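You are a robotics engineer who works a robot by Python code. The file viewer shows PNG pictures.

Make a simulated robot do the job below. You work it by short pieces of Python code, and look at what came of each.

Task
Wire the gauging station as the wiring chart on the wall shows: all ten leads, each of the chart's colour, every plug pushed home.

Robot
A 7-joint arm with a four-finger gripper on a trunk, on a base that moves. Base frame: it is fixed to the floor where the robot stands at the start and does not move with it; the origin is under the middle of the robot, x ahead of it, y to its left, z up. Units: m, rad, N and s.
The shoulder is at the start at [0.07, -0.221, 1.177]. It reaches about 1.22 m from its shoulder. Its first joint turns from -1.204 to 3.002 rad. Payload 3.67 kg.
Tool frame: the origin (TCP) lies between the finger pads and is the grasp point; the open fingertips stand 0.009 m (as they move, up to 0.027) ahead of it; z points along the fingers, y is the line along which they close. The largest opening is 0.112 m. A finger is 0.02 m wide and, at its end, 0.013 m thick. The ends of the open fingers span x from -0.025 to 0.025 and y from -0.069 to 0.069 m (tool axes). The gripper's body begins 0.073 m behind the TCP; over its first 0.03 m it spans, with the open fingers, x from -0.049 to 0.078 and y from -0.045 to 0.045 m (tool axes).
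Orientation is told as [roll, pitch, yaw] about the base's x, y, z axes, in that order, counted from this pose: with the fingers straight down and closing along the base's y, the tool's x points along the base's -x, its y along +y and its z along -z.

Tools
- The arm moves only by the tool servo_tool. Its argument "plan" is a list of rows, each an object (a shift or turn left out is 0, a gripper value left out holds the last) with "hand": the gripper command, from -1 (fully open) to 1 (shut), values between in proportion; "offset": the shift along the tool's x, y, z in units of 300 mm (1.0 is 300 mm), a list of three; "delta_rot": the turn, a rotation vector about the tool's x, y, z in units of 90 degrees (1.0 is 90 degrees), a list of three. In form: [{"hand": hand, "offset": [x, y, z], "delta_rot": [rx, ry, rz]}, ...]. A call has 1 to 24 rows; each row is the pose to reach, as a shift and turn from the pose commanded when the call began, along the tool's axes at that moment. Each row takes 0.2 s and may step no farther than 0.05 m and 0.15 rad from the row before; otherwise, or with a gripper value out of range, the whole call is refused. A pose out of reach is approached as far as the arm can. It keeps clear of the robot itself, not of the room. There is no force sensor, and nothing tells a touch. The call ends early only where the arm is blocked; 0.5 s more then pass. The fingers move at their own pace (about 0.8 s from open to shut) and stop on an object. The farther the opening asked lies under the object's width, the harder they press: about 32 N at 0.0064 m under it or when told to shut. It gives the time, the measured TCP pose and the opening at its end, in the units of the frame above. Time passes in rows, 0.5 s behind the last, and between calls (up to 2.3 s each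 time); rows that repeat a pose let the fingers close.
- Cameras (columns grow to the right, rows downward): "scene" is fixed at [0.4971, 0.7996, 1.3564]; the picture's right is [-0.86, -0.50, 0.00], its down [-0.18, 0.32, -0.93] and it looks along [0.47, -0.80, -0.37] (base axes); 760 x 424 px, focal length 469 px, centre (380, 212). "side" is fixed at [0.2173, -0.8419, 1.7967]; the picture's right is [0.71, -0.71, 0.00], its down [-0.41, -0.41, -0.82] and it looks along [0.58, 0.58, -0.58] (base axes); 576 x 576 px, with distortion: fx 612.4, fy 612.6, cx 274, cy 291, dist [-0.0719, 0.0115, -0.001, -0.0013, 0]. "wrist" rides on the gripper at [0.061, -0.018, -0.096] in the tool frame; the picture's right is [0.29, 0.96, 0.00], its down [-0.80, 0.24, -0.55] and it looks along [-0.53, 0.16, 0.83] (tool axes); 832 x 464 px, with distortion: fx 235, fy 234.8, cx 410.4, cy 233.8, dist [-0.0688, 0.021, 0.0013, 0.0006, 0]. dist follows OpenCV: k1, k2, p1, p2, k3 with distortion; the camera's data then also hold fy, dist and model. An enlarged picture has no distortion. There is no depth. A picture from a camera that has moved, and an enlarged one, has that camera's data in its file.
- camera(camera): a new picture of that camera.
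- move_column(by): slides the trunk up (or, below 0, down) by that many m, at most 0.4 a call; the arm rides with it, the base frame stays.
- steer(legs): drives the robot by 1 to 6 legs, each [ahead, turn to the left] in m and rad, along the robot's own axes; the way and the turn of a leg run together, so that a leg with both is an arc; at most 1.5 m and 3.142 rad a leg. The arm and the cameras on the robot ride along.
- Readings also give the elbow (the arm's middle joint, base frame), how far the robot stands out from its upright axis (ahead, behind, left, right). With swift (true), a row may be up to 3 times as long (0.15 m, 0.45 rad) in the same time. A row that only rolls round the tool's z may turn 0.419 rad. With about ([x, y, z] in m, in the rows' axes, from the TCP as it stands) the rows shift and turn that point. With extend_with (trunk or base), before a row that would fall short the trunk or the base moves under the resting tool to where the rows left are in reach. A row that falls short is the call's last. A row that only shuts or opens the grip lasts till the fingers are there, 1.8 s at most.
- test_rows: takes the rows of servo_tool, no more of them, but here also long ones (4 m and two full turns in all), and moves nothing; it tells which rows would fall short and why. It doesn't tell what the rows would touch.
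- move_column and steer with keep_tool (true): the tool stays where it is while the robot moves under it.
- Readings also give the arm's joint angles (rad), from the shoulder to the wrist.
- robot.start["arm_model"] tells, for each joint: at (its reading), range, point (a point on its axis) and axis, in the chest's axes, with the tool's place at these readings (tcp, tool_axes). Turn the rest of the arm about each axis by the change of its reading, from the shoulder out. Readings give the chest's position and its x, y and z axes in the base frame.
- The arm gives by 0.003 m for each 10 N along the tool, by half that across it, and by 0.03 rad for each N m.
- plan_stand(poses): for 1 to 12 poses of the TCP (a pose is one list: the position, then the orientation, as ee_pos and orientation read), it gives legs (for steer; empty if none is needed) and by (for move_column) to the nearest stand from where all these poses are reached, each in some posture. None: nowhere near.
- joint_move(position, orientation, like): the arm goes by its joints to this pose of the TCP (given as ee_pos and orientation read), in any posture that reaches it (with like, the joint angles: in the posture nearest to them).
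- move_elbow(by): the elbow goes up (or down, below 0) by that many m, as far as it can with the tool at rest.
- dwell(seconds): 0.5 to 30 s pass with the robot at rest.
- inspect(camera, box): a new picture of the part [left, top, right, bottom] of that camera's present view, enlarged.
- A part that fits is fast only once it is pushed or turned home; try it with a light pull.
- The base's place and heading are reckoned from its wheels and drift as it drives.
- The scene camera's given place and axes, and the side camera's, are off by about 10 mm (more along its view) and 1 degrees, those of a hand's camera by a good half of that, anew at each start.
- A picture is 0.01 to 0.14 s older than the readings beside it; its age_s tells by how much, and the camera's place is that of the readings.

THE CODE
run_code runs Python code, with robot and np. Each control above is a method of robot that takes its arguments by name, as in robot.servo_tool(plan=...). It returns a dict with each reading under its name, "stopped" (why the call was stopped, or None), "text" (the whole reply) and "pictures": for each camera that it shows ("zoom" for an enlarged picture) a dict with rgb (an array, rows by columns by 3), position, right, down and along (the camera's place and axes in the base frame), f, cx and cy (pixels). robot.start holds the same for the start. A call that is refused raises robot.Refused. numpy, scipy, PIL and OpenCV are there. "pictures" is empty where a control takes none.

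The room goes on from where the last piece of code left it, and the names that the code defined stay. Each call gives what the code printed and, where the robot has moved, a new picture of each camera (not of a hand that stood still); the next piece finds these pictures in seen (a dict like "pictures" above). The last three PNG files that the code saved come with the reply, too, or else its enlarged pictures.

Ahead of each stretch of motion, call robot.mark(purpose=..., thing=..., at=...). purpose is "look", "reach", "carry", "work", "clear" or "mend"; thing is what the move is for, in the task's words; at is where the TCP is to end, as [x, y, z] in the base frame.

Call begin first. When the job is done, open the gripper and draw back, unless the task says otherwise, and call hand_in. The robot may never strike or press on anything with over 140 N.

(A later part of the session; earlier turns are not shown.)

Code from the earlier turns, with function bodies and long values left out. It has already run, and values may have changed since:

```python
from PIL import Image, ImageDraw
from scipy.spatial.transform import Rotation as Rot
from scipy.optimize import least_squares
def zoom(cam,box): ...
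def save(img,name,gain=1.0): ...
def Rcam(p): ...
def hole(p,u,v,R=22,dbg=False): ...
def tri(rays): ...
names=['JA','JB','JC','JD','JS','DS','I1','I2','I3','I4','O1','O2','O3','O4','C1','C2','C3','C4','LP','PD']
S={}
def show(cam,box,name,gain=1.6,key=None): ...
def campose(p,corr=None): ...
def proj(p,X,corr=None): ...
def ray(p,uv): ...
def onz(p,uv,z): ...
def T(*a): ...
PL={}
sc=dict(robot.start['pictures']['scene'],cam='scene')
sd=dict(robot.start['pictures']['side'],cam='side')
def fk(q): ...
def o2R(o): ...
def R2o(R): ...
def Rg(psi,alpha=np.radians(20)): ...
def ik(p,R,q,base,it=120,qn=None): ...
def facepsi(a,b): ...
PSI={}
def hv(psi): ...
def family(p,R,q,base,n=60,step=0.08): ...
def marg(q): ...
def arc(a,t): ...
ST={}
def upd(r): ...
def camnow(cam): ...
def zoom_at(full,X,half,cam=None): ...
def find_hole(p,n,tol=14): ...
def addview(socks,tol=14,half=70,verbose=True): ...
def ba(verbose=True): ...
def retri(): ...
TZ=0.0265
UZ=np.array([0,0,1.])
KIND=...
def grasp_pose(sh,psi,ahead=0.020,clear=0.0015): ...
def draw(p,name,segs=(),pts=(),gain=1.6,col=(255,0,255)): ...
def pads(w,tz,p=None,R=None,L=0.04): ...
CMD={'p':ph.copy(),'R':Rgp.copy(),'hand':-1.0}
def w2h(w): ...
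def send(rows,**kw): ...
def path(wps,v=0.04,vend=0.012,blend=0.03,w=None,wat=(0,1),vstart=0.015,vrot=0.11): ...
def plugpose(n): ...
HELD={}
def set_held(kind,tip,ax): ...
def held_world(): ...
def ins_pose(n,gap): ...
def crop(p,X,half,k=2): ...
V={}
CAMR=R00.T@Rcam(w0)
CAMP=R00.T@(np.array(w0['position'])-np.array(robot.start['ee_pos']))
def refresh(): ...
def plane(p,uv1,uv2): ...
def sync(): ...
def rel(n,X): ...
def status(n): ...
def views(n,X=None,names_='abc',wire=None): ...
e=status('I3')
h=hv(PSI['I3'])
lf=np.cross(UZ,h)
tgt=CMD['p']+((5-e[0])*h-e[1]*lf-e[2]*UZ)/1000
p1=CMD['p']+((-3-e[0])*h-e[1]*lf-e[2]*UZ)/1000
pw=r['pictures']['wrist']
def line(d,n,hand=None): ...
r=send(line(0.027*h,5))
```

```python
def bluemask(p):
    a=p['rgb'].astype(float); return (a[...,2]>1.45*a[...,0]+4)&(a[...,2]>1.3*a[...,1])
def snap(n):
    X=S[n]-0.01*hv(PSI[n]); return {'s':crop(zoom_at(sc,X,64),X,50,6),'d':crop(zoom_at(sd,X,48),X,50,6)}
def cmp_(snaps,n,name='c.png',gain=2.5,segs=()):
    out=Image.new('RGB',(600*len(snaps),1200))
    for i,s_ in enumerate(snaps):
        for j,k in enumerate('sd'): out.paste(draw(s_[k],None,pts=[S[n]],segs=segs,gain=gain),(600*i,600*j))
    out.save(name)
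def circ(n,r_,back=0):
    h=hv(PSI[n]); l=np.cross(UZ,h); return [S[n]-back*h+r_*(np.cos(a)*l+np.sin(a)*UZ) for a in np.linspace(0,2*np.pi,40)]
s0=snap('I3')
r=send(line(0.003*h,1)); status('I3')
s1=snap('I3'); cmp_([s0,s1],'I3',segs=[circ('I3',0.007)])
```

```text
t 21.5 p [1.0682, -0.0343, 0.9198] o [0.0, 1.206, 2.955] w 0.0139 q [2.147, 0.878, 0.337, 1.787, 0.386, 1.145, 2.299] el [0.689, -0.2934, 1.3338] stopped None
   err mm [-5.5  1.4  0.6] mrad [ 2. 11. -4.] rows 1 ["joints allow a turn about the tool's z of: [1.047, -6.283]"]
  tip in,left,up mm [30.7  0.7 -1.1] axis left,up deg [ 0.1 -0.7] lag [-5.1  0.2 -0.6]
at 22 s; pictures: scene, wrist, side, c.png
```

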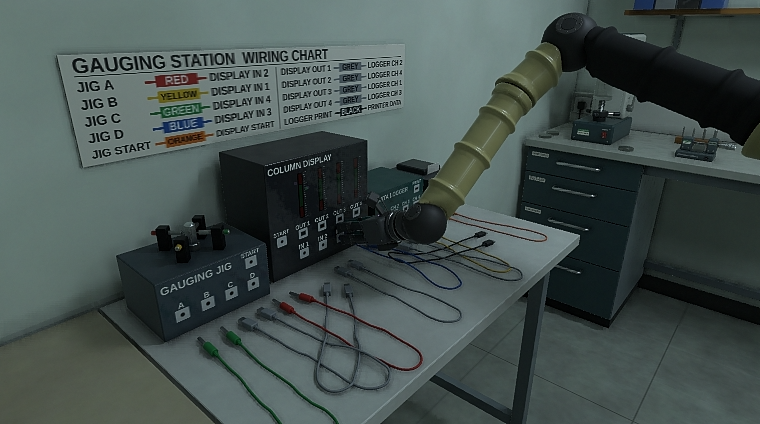

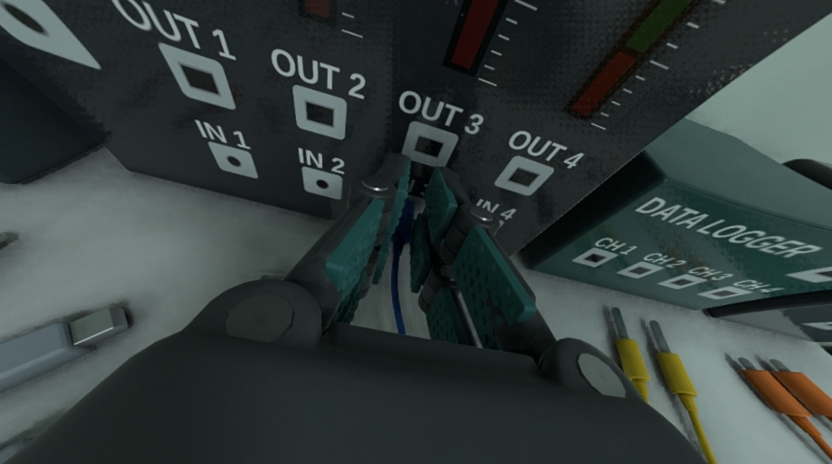

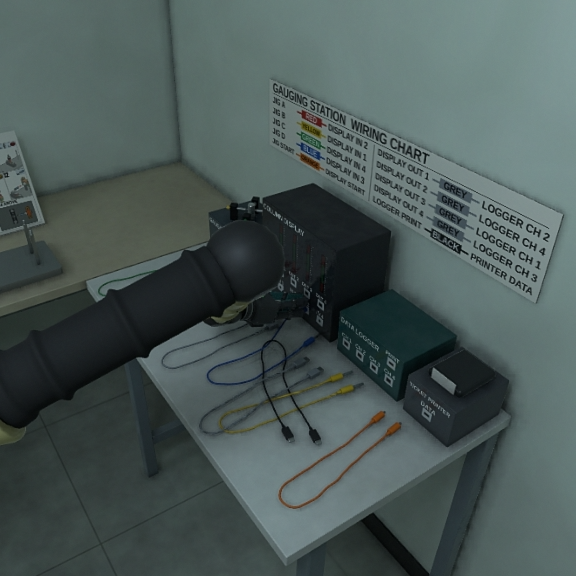

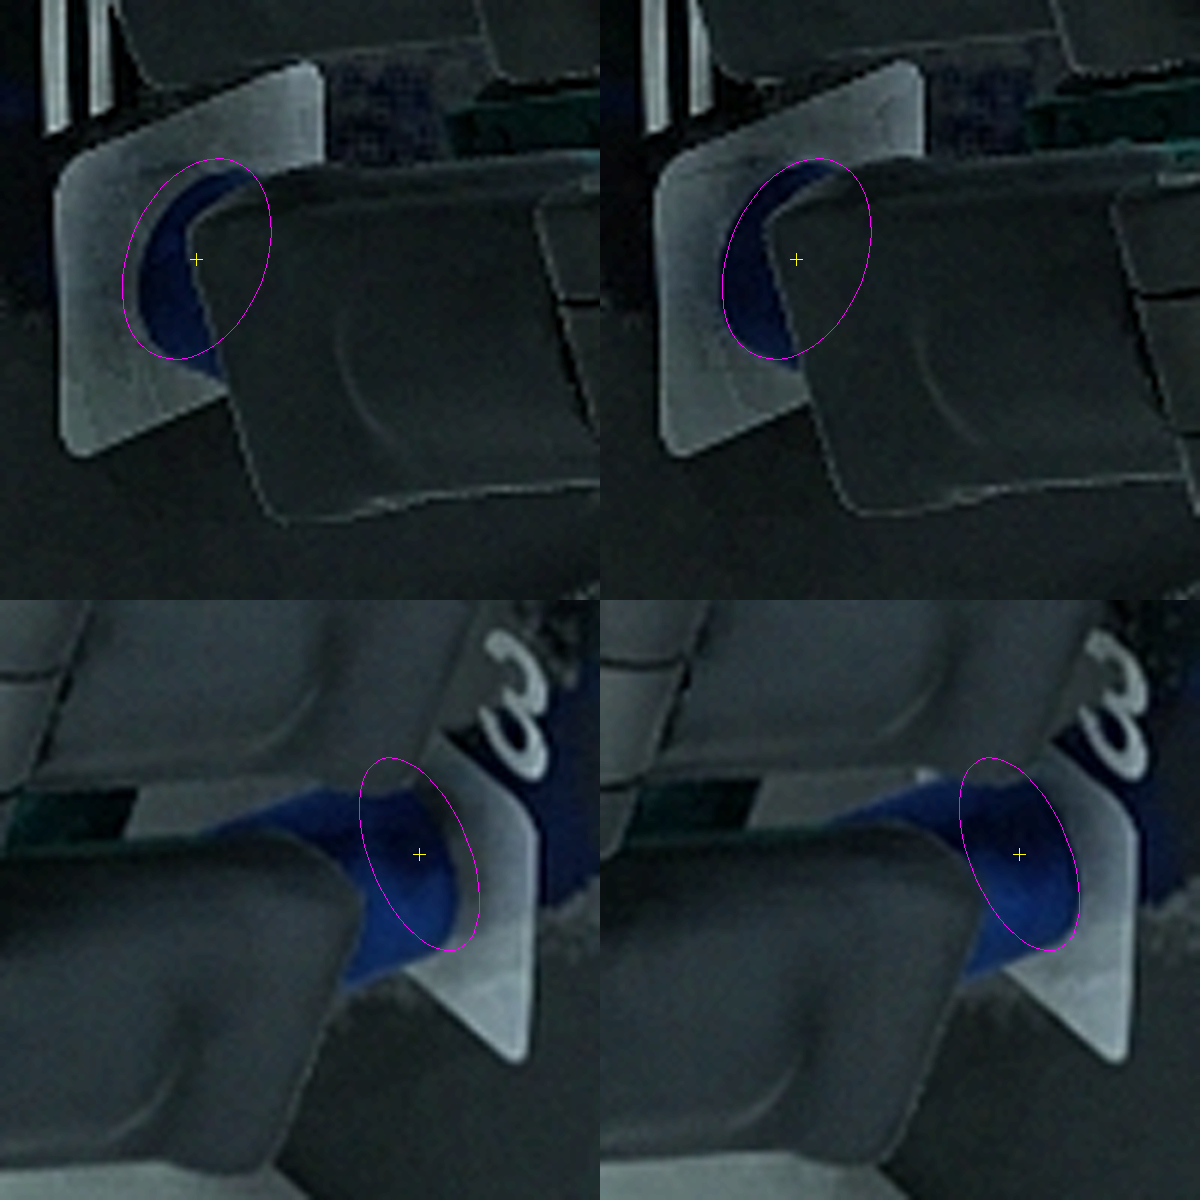

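```python
r=send([(CMD['p']+0.001*h,CMD['R'],CMD['hand']),(CMD['p']-0.003*h,CMD['R'],CMD['hand']),(CMD['p']-0.0068*h,CMD['R'],CMD['hand'])]); status('I3')
s2=snap('I3'); cmp_([s1,s2],'I3',segs=[circ('I3',0.007)])
```

```text
t 22.3 p [1.0679, -0.0343, 0.9193] o [-0.006, 1.216, 2.952] w 0.0139 q [2.145, 0.878, 0.337, 1.791, 0.375, 1.155, 2.306] el [0.6931, -0.2933, 1.3329] stopped None
   err mm [0.9 0.2 0.1] mrad [ 2.  1. -1.] rows 3 ["joints allow a turn about the tool's z of: [1.047, -6.283]"]
  tip in,left,up mm [29.8 -0.2 -0.8] axis left,up deg [ 0.  -0.1] lag [ 0.6 -0.7 -1.2]
at 23 s; pictures: scene, wrist, side, c.png
```

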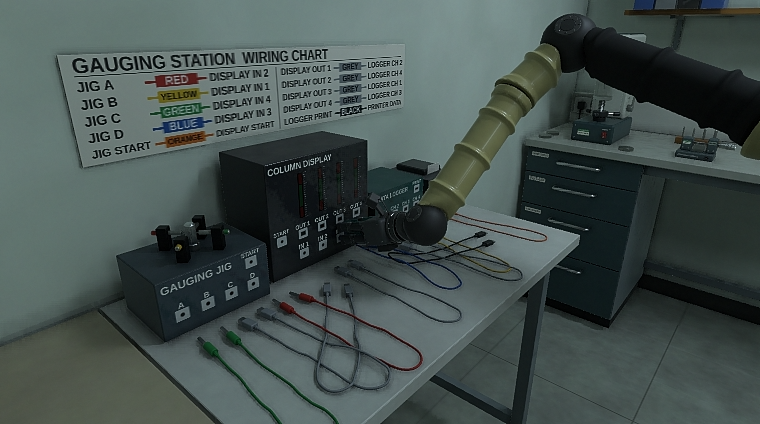

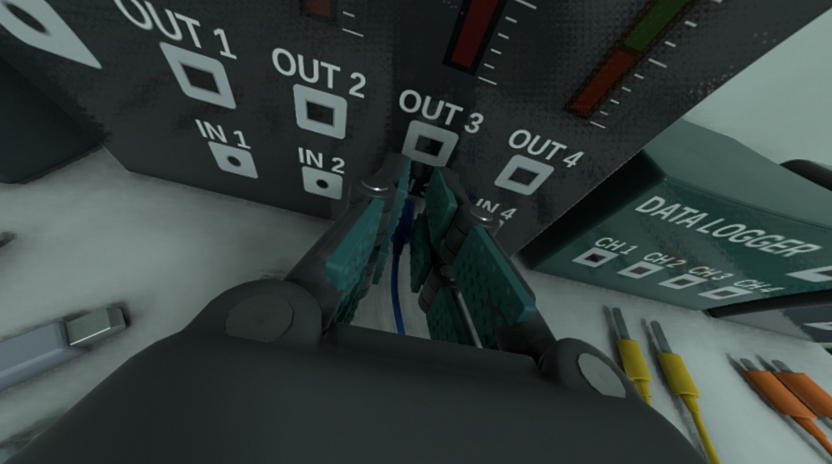

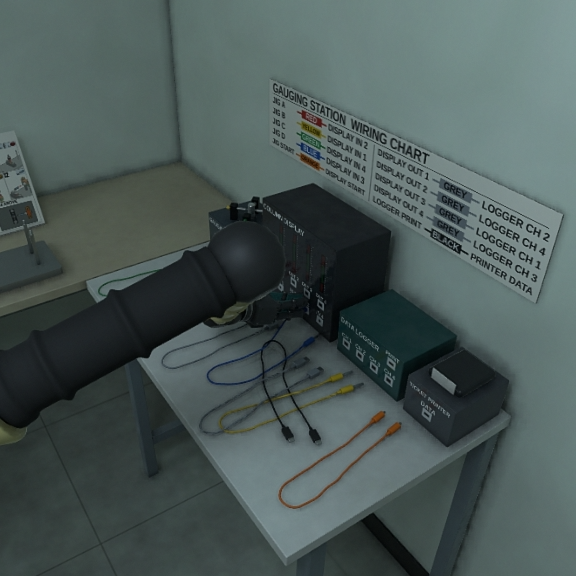

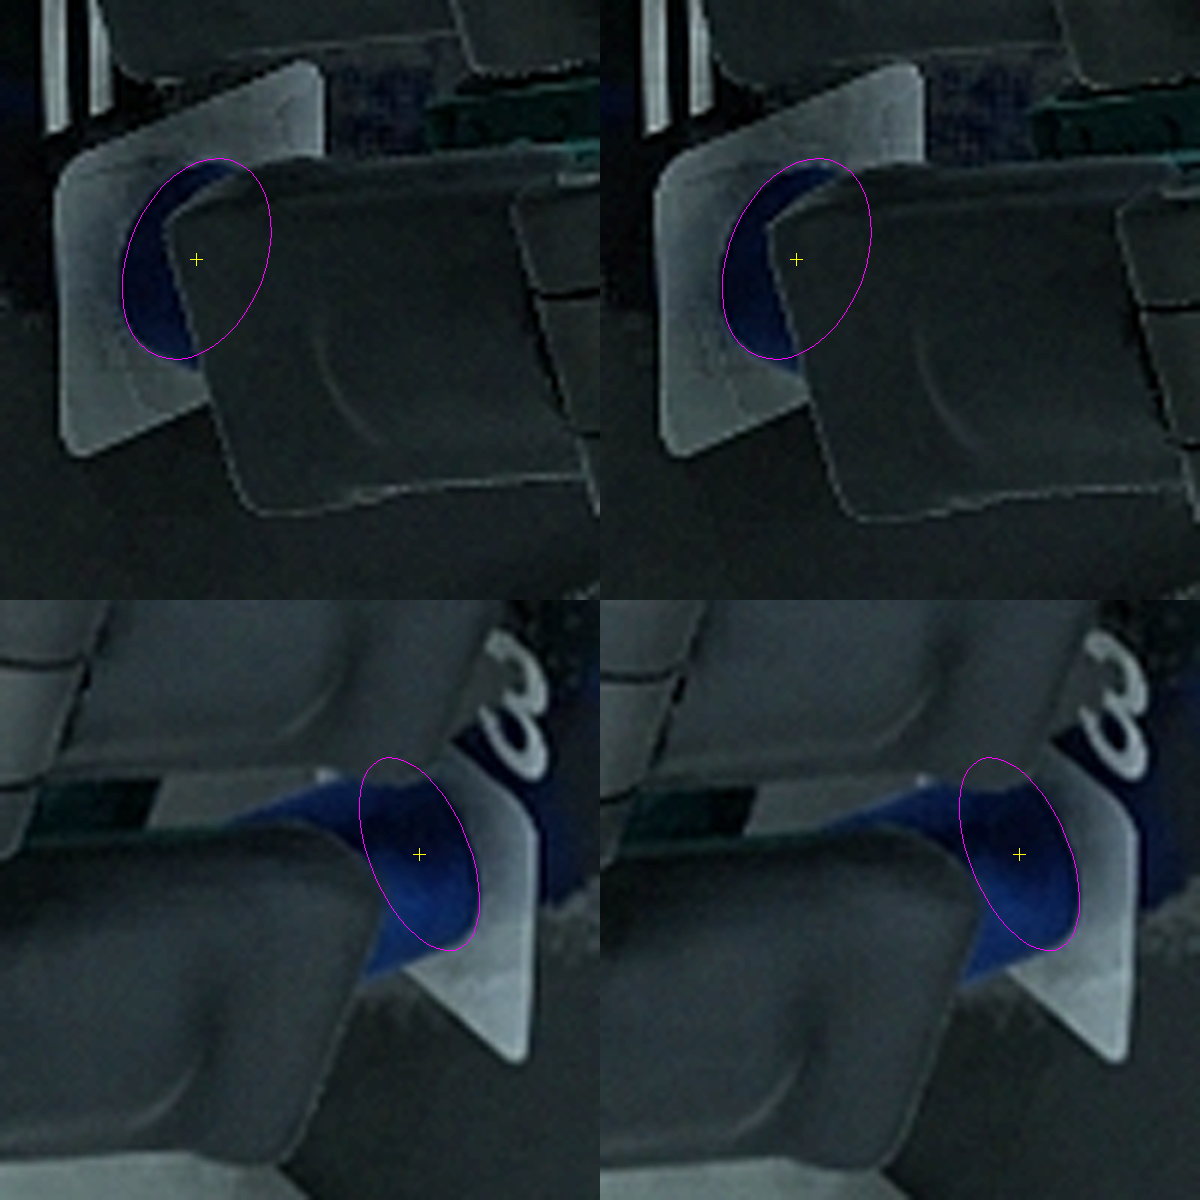

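```python
KIND['jack'].update(pin=0.030,body=0.029); KIND['grey'].update(pin=0.012,body=0.028)
WOPEN=0.029
def kind_of(n): return 'grey' if n.startswith('grey') else 'orange' if n.startswith('orange') else 'black' if n.startswith('black') else 'jack'
def plug_wire(kind,tip,ax,p=None):
    "outline of a plug for overlays"
    k=KIND[kind]; l=np.cross(UZ,ax); l/=np.linalg.norm(l); u=np.cross(ax,l); out=[]
    if kind in('jack','orange'):
        o=campose(p)[0]; s=np.cross(ax,tip-o); s/=np.linalg.norm(s)
        for a,b,r_ in((0,k['pin'],0.0032 if kind=='jack' else 0.00275),(k['pin'],k['pin']+k['body'],0.007)):
            for c in(a,b): out.append([tip-c*ax+r_*(np.cos(t)*l+np.sin(t)*u) for t in np.linspace(0,2*np.pi,25)])
            for sg in(-1,1): out.append([tip-a*ax+sg*r_*s,tip-b*ax+sg*r_*s])
    else:
        sw,shh=k.get('shell',(0.006,0.005))
        for a,b,w_,h_ in((0,k['pin'],sw,shh),(k['pin'],k['pin']+k['body'],k['w']/2,k['h'])):
            cs=[w_*l+h_*u,-w_*l+h_*u,-w_*l-h_*u,w_*l-h_*u]
            for c in(a,b): out.append([tip-c*ax+x for x in cs+cs[:1]])
            for x in cs: out.append([tip-a*ax+x,tip-b*ax+x])
    return out
def lying(n):
    t,r_=PL[n]; ax=(t-r_)/np.linalg.norm(t-r_); return t,ax
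def gpose(n,ahead=0.0205,clear=0.0015):
    t,ax=lying(n); psi=np.arctan2(ax[1],ax[0]); return grasp_pose(t-KIND[kind_of(n)]['pin']*ax,psi,ahead,clear)
def look_plug(n,extra=True):
    f=sync(); t,ax=lying(n); X=t-0.025*ax
    V['w']=crop(zoom_at(f,X,90),X,225,600/450); V['s']=crop(zoom_at(sc,X,64),X,120,2.5); V['d']=crop(zoom_at(sd,X,48),X,120,2.5)
    out=Image.new('RGB',(1800,600))
    for i,k in enumerate('wsd'): out.paste(draw(V[k],None,segs=plug_wire(kind_of(n),t,ax,V[k]),gain=2),(600*i,0))
    out.save('v.png')
def release_to(n,label,up=0.035,zc=0.975,back=0.05,via=None):
    hh=CMD['R'][:,2].copy(); hh[2]=0; hh/=np.linalg.norm(hh)
    p1=CMD['p']-0.035*hh+0.018*UZ
    robot.mark(purpose='clear',thing=HELD.get('label','lead'),at=p1.tolist())
    pg,Rq=gpose(n); hq=Rq[:,2]*[1,1,0]; hq/=np.linalg.norm(hq)
    zc=max(zc,p1[2]+0.015)
    p2=CMD['p']-back*hh; p2[2]=zc; p3=pg-0.02*hq; p3[2]=zc
    R1=CMD['R']; first=[(CMD['p'],R1,w2h(WOPEN))]
    CMDh=CMD['hand']; CMD['hand']=w2h(WOPEN)
    rows=path([(p1,R1),(p2,R1)]+(via or [])+[(p3,Rq),(pg+up*UZ,Rq)],v=0.04,vend=0.01,blend=0.025)
    CMD['hand']=CMDh
    send(first+rows[:3])
    robot.mark(purpose='reach',thing=label,at=pg.tolist())
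    send(rows[3:]); look_plug(n)
HELD['label']='blue lead'
release_to('greyR2','grey lead',zc=0.955)
```

```text
t 24.2 p [1.0138, -0.0373, 0.9543] o [-0.006, 1.214, 2.955] w 0.0286 q [2.265, 0.92, 0.297, 1.95, 0.384, 1.243, 2.278] el [0.6702, -0.3268, 1.3541] stopped None
   err mm [-0.3 -0.9  1.5] mrad [ 3.  3. -2.] rows 4 ["joints allow a turn about the tool's z of: [1.047, -6.283]"]
t 26.5 p [0.9541, -0.1853, 0.9189] o [-0.004, 1.221, 3.032] w 0.0286 q [2.651, 1.203, -0.166, 2.107, 0.047, 1.147, 2.25] el [0.5864, -0.4791, 1.3223] stopped None
   err mm [ 0.1 -0.3  0.7] mrad [ 1.  1. -2.] rows 9 ["joints allow a turn about the tool's z of: [1.047, -5.934]"]
at 26 s; pictures: scene, wrist, side, v.png
```

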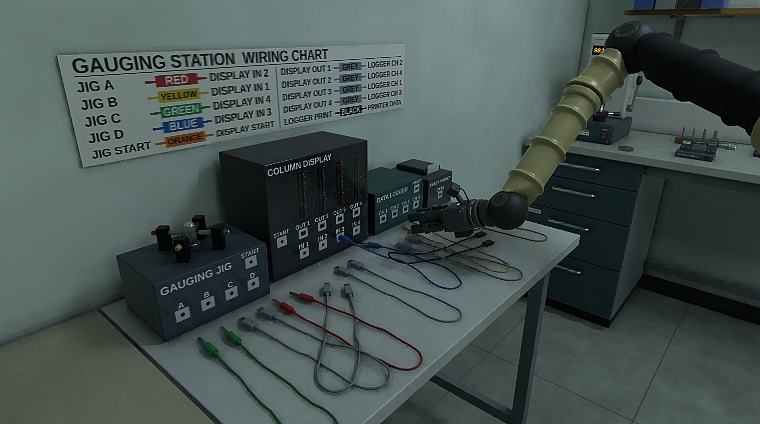

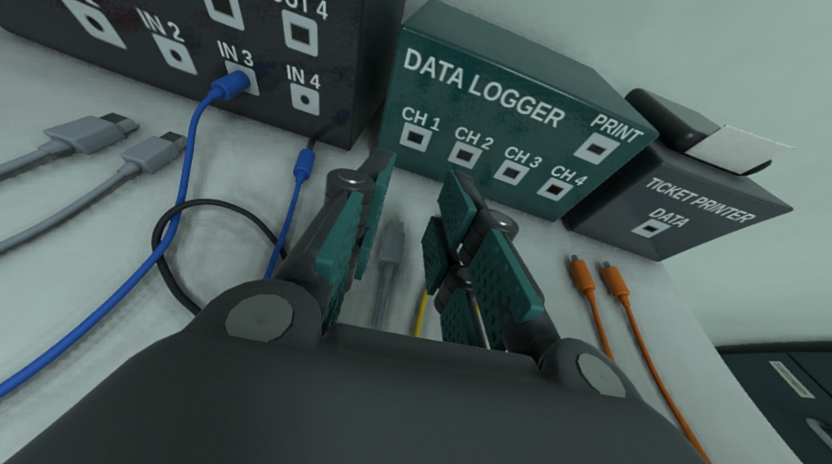

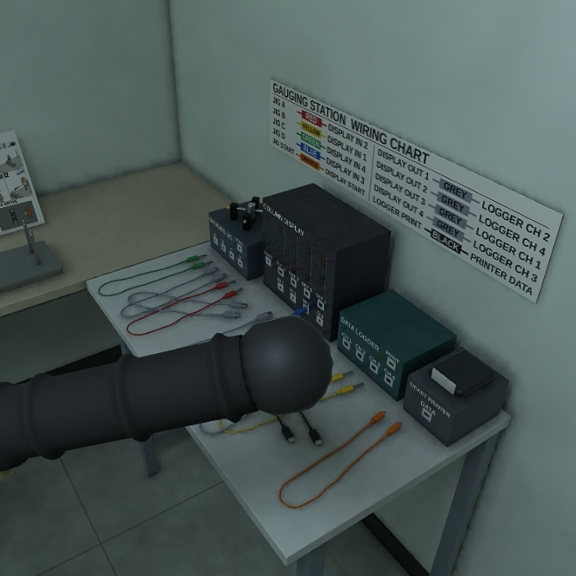

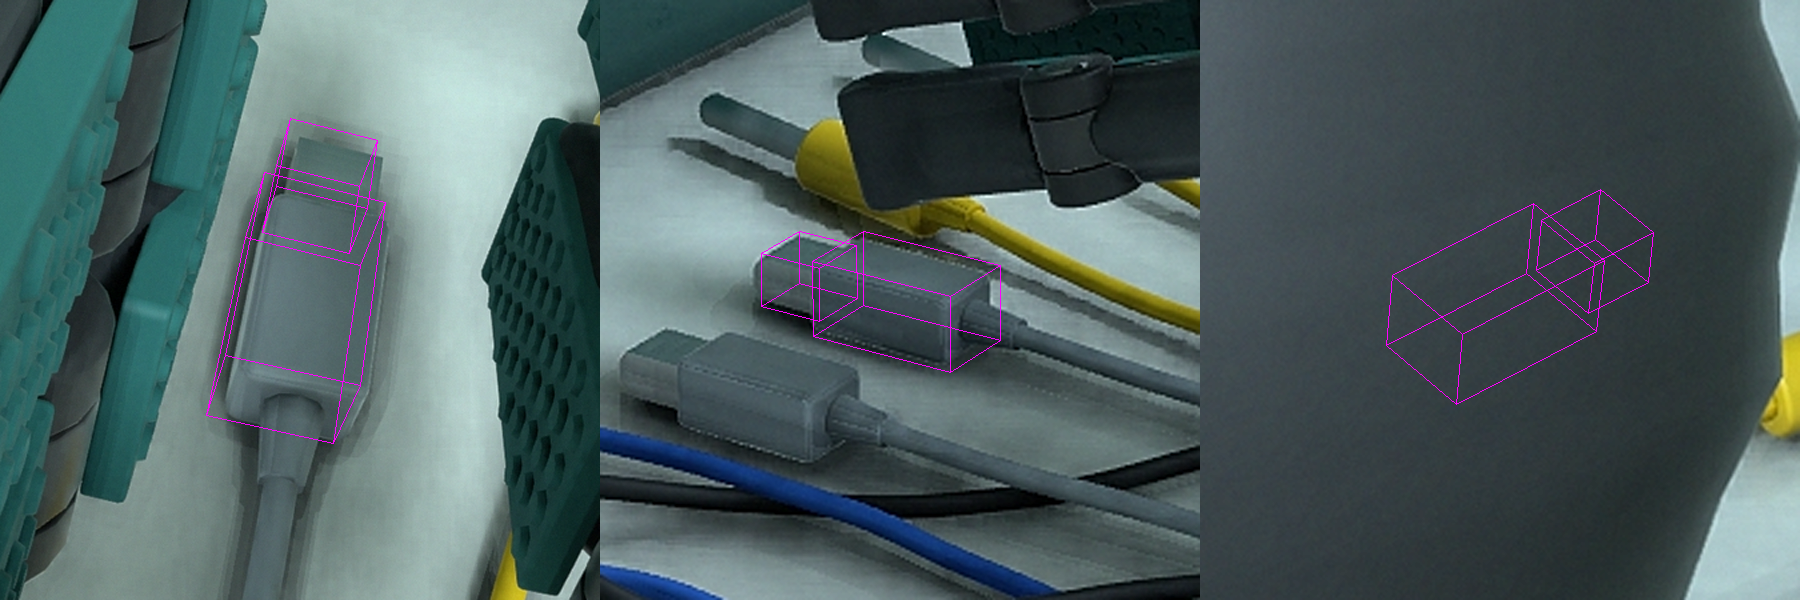

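```python
USED={'I3'}; WFIX=np.zeros(6)
def fixpic(p):
    if p['cam']!='wrist' or p.get('fixed'): return p
    q=dict(p); Rr=Rot.from_rotvec(WFIX[3:]).as_matrix(); q['position']=np.array(p['position'])+WFIX[:3]
    for k in('right','down','along'): q[k]=Rr@np.array(p[k])
    q['fixed']=True; return q
_zoom=globals().get('_zoom',zoom)
def zoom(cam,box): return fixpic(_zoom(cam,box))
def sync(verbose=True):
    global WFIX
    WFIX=np.zeros(6); f=camnow('wrist'); o,R=campose(f); H,W=f['rgb'].shape[:2]
    c=[]
    for n in names:
        if n in USED: continue
        Y=(S[n]-o)@R
        if Y[2]>0.04 and abs(Y[0]/Y[2])<1.9 and abs(Y[1]/Y[2])<1.05:
            uv=proj(f,S[n])
            if 20<uv[0]<W-20 and 12<uv[1]<H-20: c.append((np.linalg.norm(S[n]-o),n))
    obs=[]
    for _,n in sorted(c)[:9]:
        p=dict(zoom_at(f,S[n],70),fixed=False); h=find_hole(p,n,16)
        if h is None: continue
        ex={'J':56,'I':56,'D':47,'O':145,'C':145,'L':92,'P':92}[n[0]] if n!='JS' else 47
        if abs(h[1]/ex-1)<0.13: obs.append((p,n,h[0]))
        if len(obs)>=5: break
    def res(x):
        global WFIX
        WFIX=x; r=[x[:3]/0.001,x[3:]/0.001]
        for p,n,uv in obs: r.append((proj(fixpic(p),S[n])-uv)/1.0)
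        return np.concatenate(r)
    x=least_squares(res,np.zeros(6),x_scale=0.001,loss='soft_l1').x if obs else np.zeros(6); rr=res(x); WFIX=x
    f=fixpic(f); R=Rcam(f)@CAMR.T; U,_,Vt=np.linalg.svd(R); ST['R']=U@Vt; ST['p']=f['position']-ST['R']@CAMP; ST['full']=f
    if verbose: print('  pnp',[n for _,n,_ in obs],(x*1000).round(1),'res',np.abs(rr[6:]).max().round(1) if obs else None,'true-cmd',((ST['p']-CMD['p'])*1000).round(1))
    return f
KIND['grey'].update(pin=0.012,body=0.026,w=0.0155,h=0.007,shell=(0.006,0.0054))
look_plug('greyR2')
# where the pads are, as the wrist camera sees them
p=zoom('wrist',[330,130,510,310]); draw(p,'a.png',pads(ST['width'],TZ),gain=2)
```

```text
pnp ['C1', 'C2', 'O4', 'C3', 'I4'] [ 1.4  1.5  0.6 -0.7 -0.1  0.4] res 1.4 true-cmd [-1.   0.   0.5]
at 26 s; pictures: v.png, a.png
```

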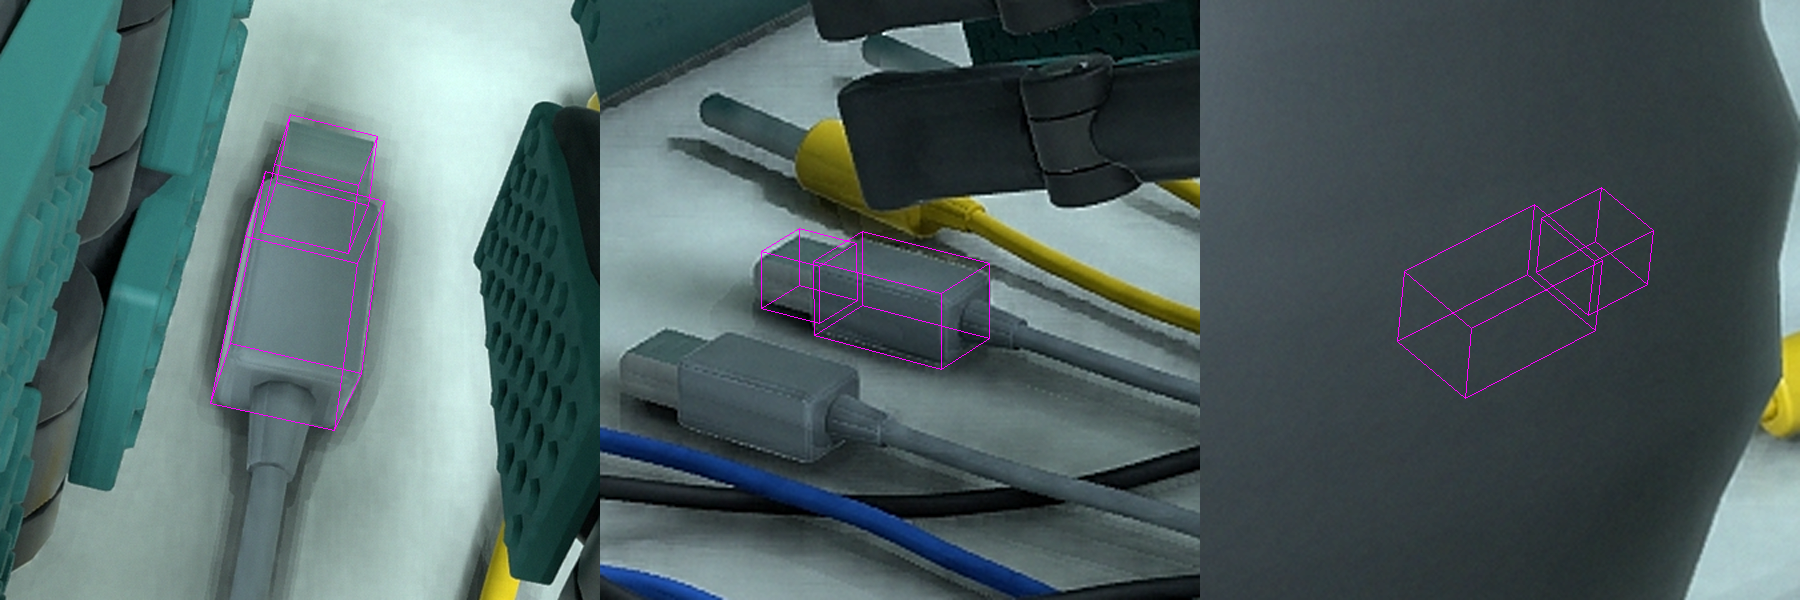

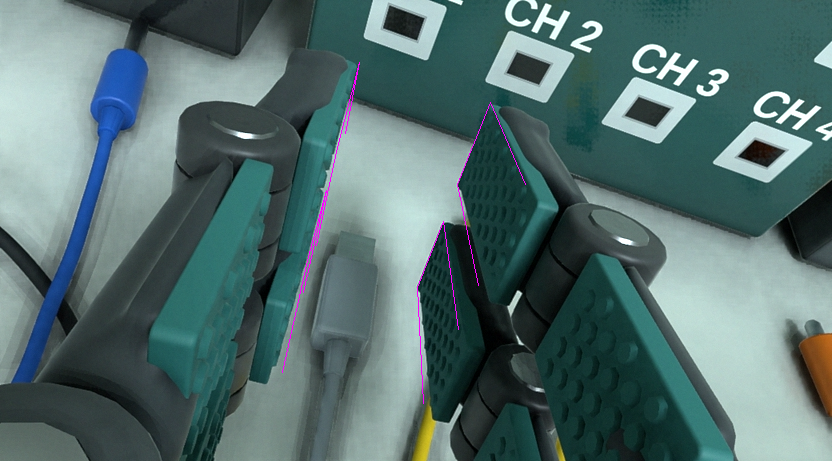

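```python
def grasp(n,label,ahead=0.019,clear=0.0015,wc=0.005):
    pg,Rq=gpose(n,ahead,clear); b=np.clip(ST['p']-CMD['p'],-0.001,0.001)*0.7
    rows=path([(pg-b,Rq)],v=0.015,vstart=0.012,vend=0.005)
    send(rows+[(pg-b,Rq,w2h(wc))]); sync()
    t,ax=lying(n); set_held(kind_of(n),t,ax); HELD['label']=label; print('  held',HELD)
    k=KIND[kind_of(n)]
    if not(k['w']-0.003<ST['width']<k['w']+0.003): raise RuntimeError('odd width')
def held_wire(p):
    tip,ax=held_world(); return plug_wire(HELD['kind'],tip,ax,p)
def carry(n,via=None,gap=0.008,lift=0.025,v=0.035,back=0.02):
    pi_,Ri=ins_pose(n,gap)
    robot.mark(purpose='carry',thing=HELD['label'],at=pi_.tolist())
    wp=[(CMD['p']+lift*UZ,CMD['R'])]+(via or [])+[(pi_-back*hv(PSI[n]),Ri),(pi_,Ri)]
    send(path(wp,v=v,vend=0.005,blend=0.02)); views(n,wire=held_wire); status(n,False)
def status(n,s=True):
    if s: sync()
    tip,ax=held_world(); h=hv(PSI[n])
    print('  tip in,left,up mm',rel(n,tip).round(1),'axis left,up deg',np.degrees([ax@np.cross(UZ,h),ax[2]]).round(1),'lag',rel(n,S[n]+ST['p']-CMD['p']).round(1))
    return rel(n,tip)
def views(n,X=None,wire=None):
    f=sync(); tip,ax=held_world(); X=tip-0.008*ax if X is None else X
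    V['w']=crop(zoom_at(f,X,70),X,200,1.5); V['s']=crop(zoom_at(sc,X,64),X,75,4); V['d']=crop(zoom_at(sd,X,48),X,75,4)
    out=Image.new('RGB',(1800,600))
    for i,k in enumerate('wsd'): out.paste(draw(V[k],None,segs=wire(V[k]) if wire else (),pts=[S[n]],gain=2.2),(600*i,0))
    out.save('v.png')
grasp('greyR2','grey lead'); carry('C1')
```

```text
t 28.1 p [0.9558, -0.1844, 0.8825] o [-0.007, 1.223, 3.028] w 0.0162 q [2.522, 1.234, -0.08, 2.075, -0.002, 1.162, 2.271] el [0.5981, -0.4777, 1.291] stopped None
   err mm [-0.4  0.8 -0.3] mrad [ 2. -2. -3.] rows 5 ["joints allow a turn about the tool's z of: [1.047, -5.76]"]
  pnp ['C1', 'C2', 'C3', 'I4', 'LP'] [-0.3  0.4  1.1  0.  -0.3 -0.5] res 1.8 true-cmd [-2.  -0.2  1.2]
  held {'kind': 'grey', 'tip': array([-0.0097,  0.    ,  0.0552]), 'ax': array([0.3003, 0.    , 0.9539]), 'label': 'grey lead'}
t 29.8 p [1.02, -0.1871, 0.9171] o [0.003, 1.267, 2.963] w 0.0162 q [2.438, 1.168, 0.045, 1.953, 0.101, 1.152, 2.267] el [0.6143, -0.4445, 1.3094] stopped None
   err mm [ 0.9 -0.8 -0.6] mrad [-1. -1.  1.] rows 7 ["joints allow a turn about the tool's z of: [1.047, -6.283]"]
  pnp ['O4', 'I4', 'C3', 'LP', 'C4'] [-1.1  0.7  0.8 -1.2  0.3  0.2] res 1.0 true-cmd [-1.6 -0.   0.3]
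  tip in,left,up mm [-9.6 -0.1  0.3] axis left,up deg [0.3 0.1] lag [-1.6 -0.3  0.3]
at 30 s; pictures: scene, wrist, side, v.png
```

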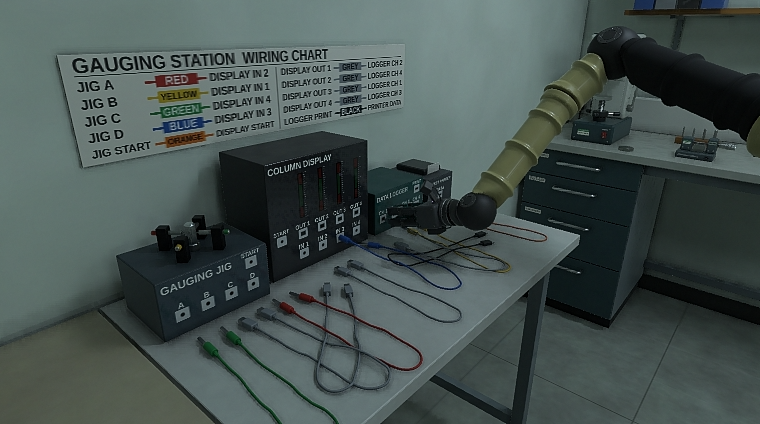

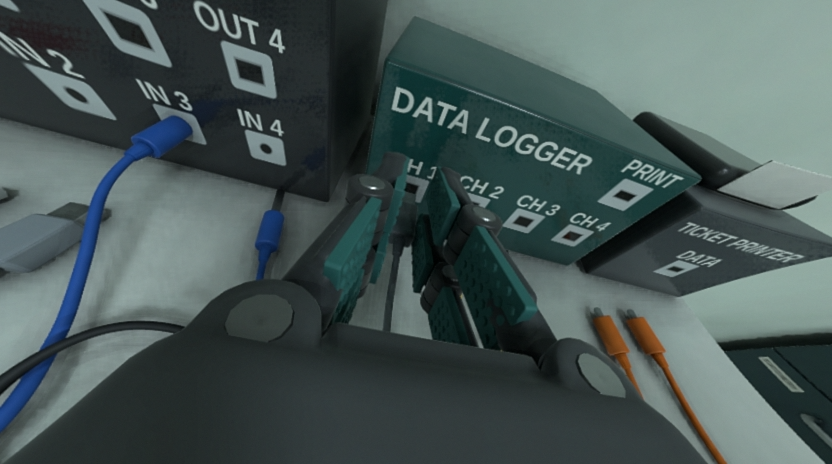

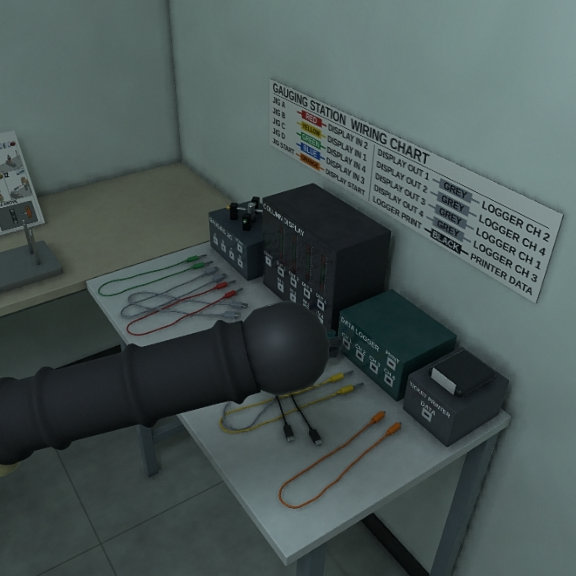

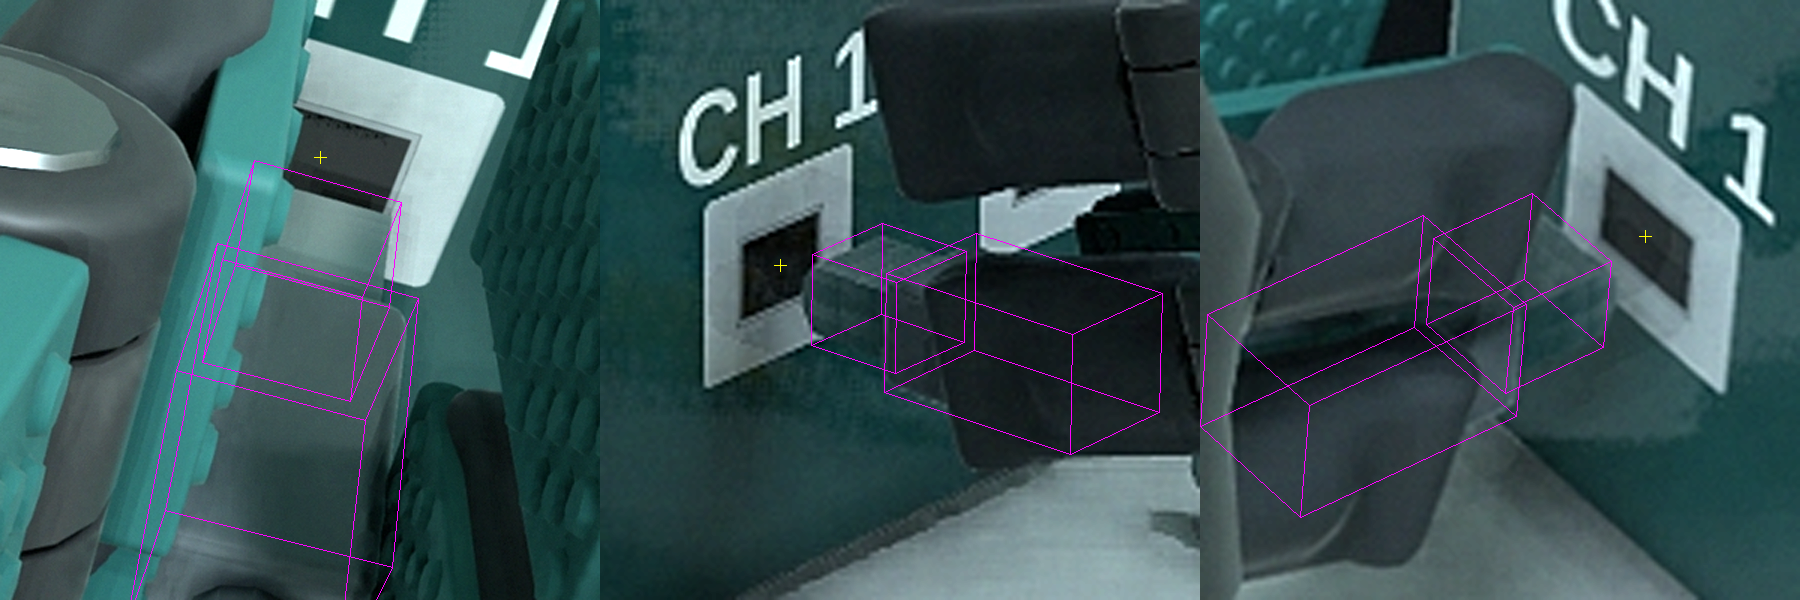

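```python
KIND['grey'].update(shell=(0.006,0.0046))
def rim(n):
    kd=HELD['kind'] if n not in RIMK else RIMK[n]; k=KIND[kd]; h=hv(PSI[n]); l=np.cross(UZ,h)
    if kd in('jack','orange'): return [circ(n,0.007)]
    return [[S[n]+a*k['w']/2*l+b*k['h']*UZ for a,b in((1,1),(1,-1),(-1,-1),(-1,1),(1,1))]]
RIMK={'I3':'jack'}; SN={}
def insert(n,over=0.0055,d1=0.004):
    h=hv(PSI[n]); lf=np.cross(UZ,h); k=KIND[HELD['kind']]
    tip,ax=held_world(); e=rel(n,tip)/1000
    # turn about the tip so that the plug's axis lies on the socket's
    rv=np.cross(ax,h); Rc=Rot.from_rotvec(rv if np.linalg.norm(rv)>0.008 else rv*0).as_matrix()
    R=Rc@CMD['R']; base=tip+Rc@(CMD['p']-tip)-e[1]*lf-e[2]*UZ-e[0]*h    # tip at the mouth
    ST['base']=base; hd=CMD['hand']
    robot.mark(purpose='work',thing=HELD['label'],at=(base+k['pin']*h).tolist())
    send([(base+d*h,R,hd) for d in(-0.003,0.0005,d1)]); e=status(n)
    if e[0]<d1*1000-2.2: views(n,wire=held_wire); raise RuntimeError('blocked at the mouth')
    D=k['pin']+over-d1; send(line(D*h,max(2,int(np.ceil(D/0.0065))))); status(n)
    SN[n]=snap(n); RIMK[n]=HELD['kind']; USED.add(n)
def show_seat(n,*snaps):
    out=Image.new('RGB',(450*2*len(snaps),450))
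    for i,s_ in enumerate(snaps):
        for j,k in enumerate('sd'): out.paste(draw(s_[k],None,segs=rim(n),gain=2.6).resize((450,450),Image.LANCZOS),(450*(2*i+j),0))
    out.save('c.png')
insert('C1'); show_seat('C1',SN['C1'])
```

```text
t 31.1 p [1.0305, -0.1885, 0.9168] o [0.001, 1.262, 2.962] w 0.0162 q [2.423, 1.161, 0.059, 1.922, 0.108, 1.126, 2.265] el [0.6177, -0.4424, 1.3094] stopped None
   err mm [-2.   0.1 -0.6] mrad [0. 4. 2.] rows 3 ["joints allow a turn about the tool's z of: [1.047, -6.283]"]
  pnp ['O4', 'I4', 'C3', 'LP', 'C4'] [-0.5  1.   0.8  0.1  0.1  0. ] res 1.2 true-cmd [-2.8  0.2  0.2]
  tip in,left,up mm [ 2.7 -0.1 -0.3] axis left,up deg [ 0.2 -0.2] lag [-2.8 -0.3  0.2]
t 32.0 p [1.0409, -0.1905, 0.9181] o [0.01, 1.255, 2.969] w 0.0162 q [2.41, 1.154, 0.072, 1.897, 0.122, 1.103, 2.262] el [0.6213, -0.4381, 1.3106] stopped None
   err mm [-4.9  0.6  0.7] mrad [-1. 11.  0.] rows 3 ["joints allow a turn about the tool's z of: [1.047, -6.283]"]
  pnp ['O4', 'I4', 'C3', 'LP', 'C4'] [ 0.5 -0.4  0.7 -1.5  0.4  1.1] res 1.3 true-cmd [-7.1  1.   0.5]
  tip in,left,up mm [11.7 -0.1 -0.3] axis left,up deg [ 0.2 -0.5] lag [-7.1 -0.3  0.5]
at 32 s; pictures: scene, wrist, side, c.png
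```

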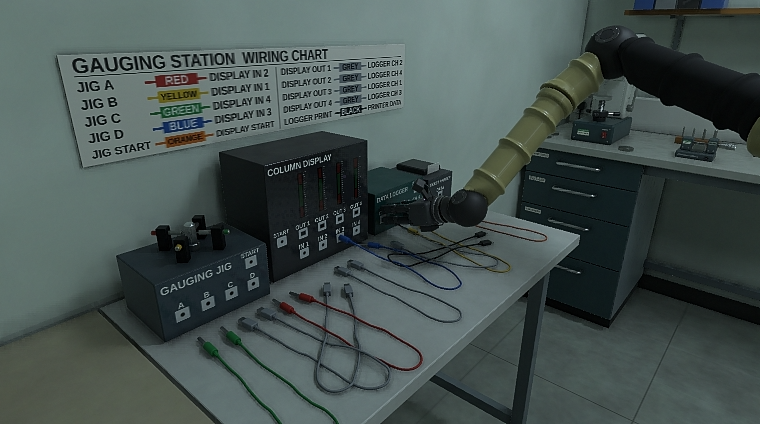

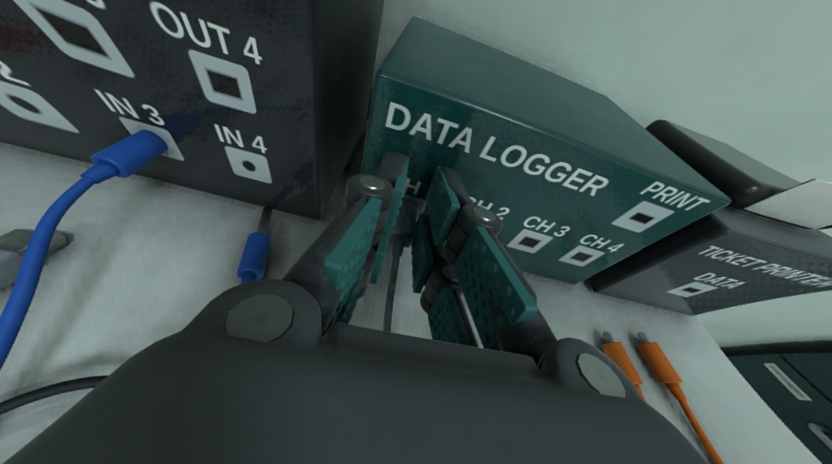

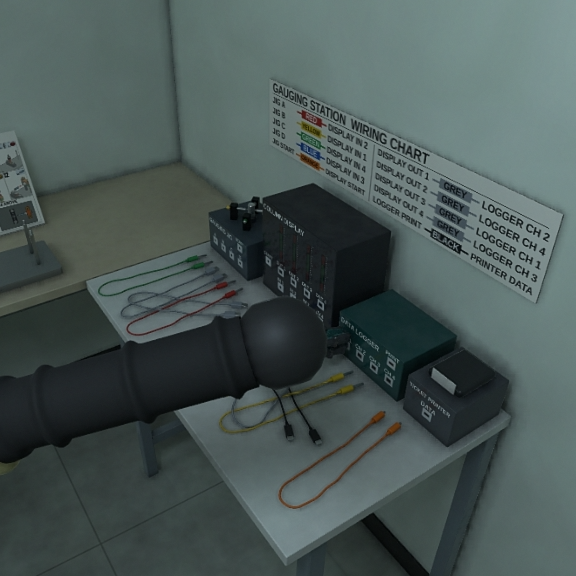

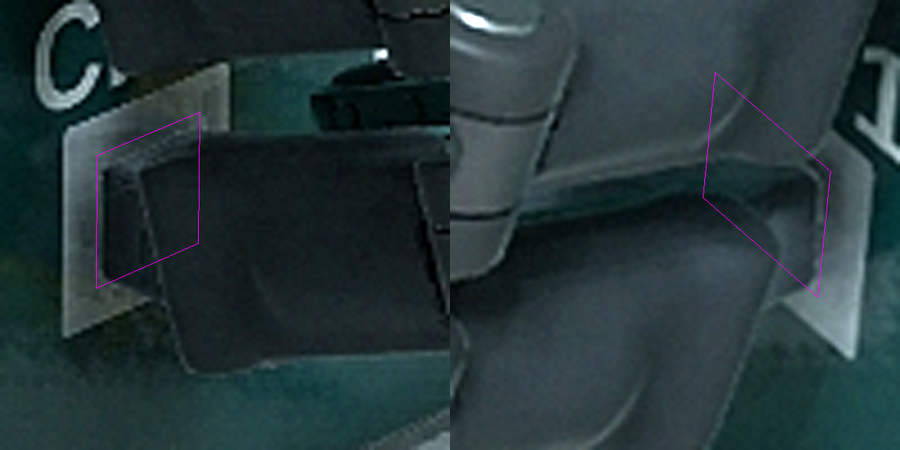

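```python
def pull(n,d=0.0018):
    "command the hand d behind the unloaded seated pose"
    h=hv(PSI[n]); k=KIND[HELD['kind']]
    tip,ax=held_world(); seat=rel(n,tip)[0]/1000-0.0004
    tgt=ST['base']+(seat-d)*h; send(line(tgt-CMD['p'],2)); status(n); return snap(n)
h=hv(PSI['C1']); send(line(0.0025*h,1)); status('C1'); s1=snap('C1')
s2=pull('C1'); show_seat('C1',s1,s2)
```

```text
t 32.5 p [1.0411, -0.1905, 0.9183] o [0.013, 1.248, 2.973] w 0.0162 q [2.41, 1.152, 0.072, 1.895, 0.129, 1.098, 2.257] el [0.6213, -0.4381, 1.3106] stopped None
   err mm [-7.1  1.   0.9] mrad [-1. 18.  1.] rows 1 ["joints allow a turn about the tool's z of: [1.047, -6.283]"]
  pnp ['O4', 'I4', 'C3', 'LP', 'C4'] [-0.9  0.8  1.1 -1.4  0.2  1. ] res 1.2 true-cmd [-9.3  1.4  0.8]
  tip in,left,up mm [11.7 -0.1 -0.3] axis left,up deg [ 0.3 -0.9] lag [-9.5 -0.3  0.8]
t 33.2 p [1.0395, -0.1898, 0.9166] o [0.003, 1.267, 2.964] w 0.0162 q [2.41, 1.161, 0.072, 1.904, 0.105, 1.115, 2.265] el [0.6213, -0.4367, 1.308] stopped None
   err mm [ 1.6 -0.2 -0.8] mrad [-1. -1.  2.] rows 2 ["joints allow a turn about the tool's z of: [1.047, -6.283]"]
  pnp ['O4', 'I4', 'C3', 'LP', 'C4'] [-0.4  1.4 -0.2 -1.3  0.4  1.9] res 1.4 true-cmd [ 0.4 -0.4 -0. ]
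  tip in,left,up mm [11.6 -0.1 -0.2] axis left,up deg [0.2 0.1] lag [ 0.5 -0.3 -0. ]
at 33 s; pictures: scene, wrist, side, c.png
```

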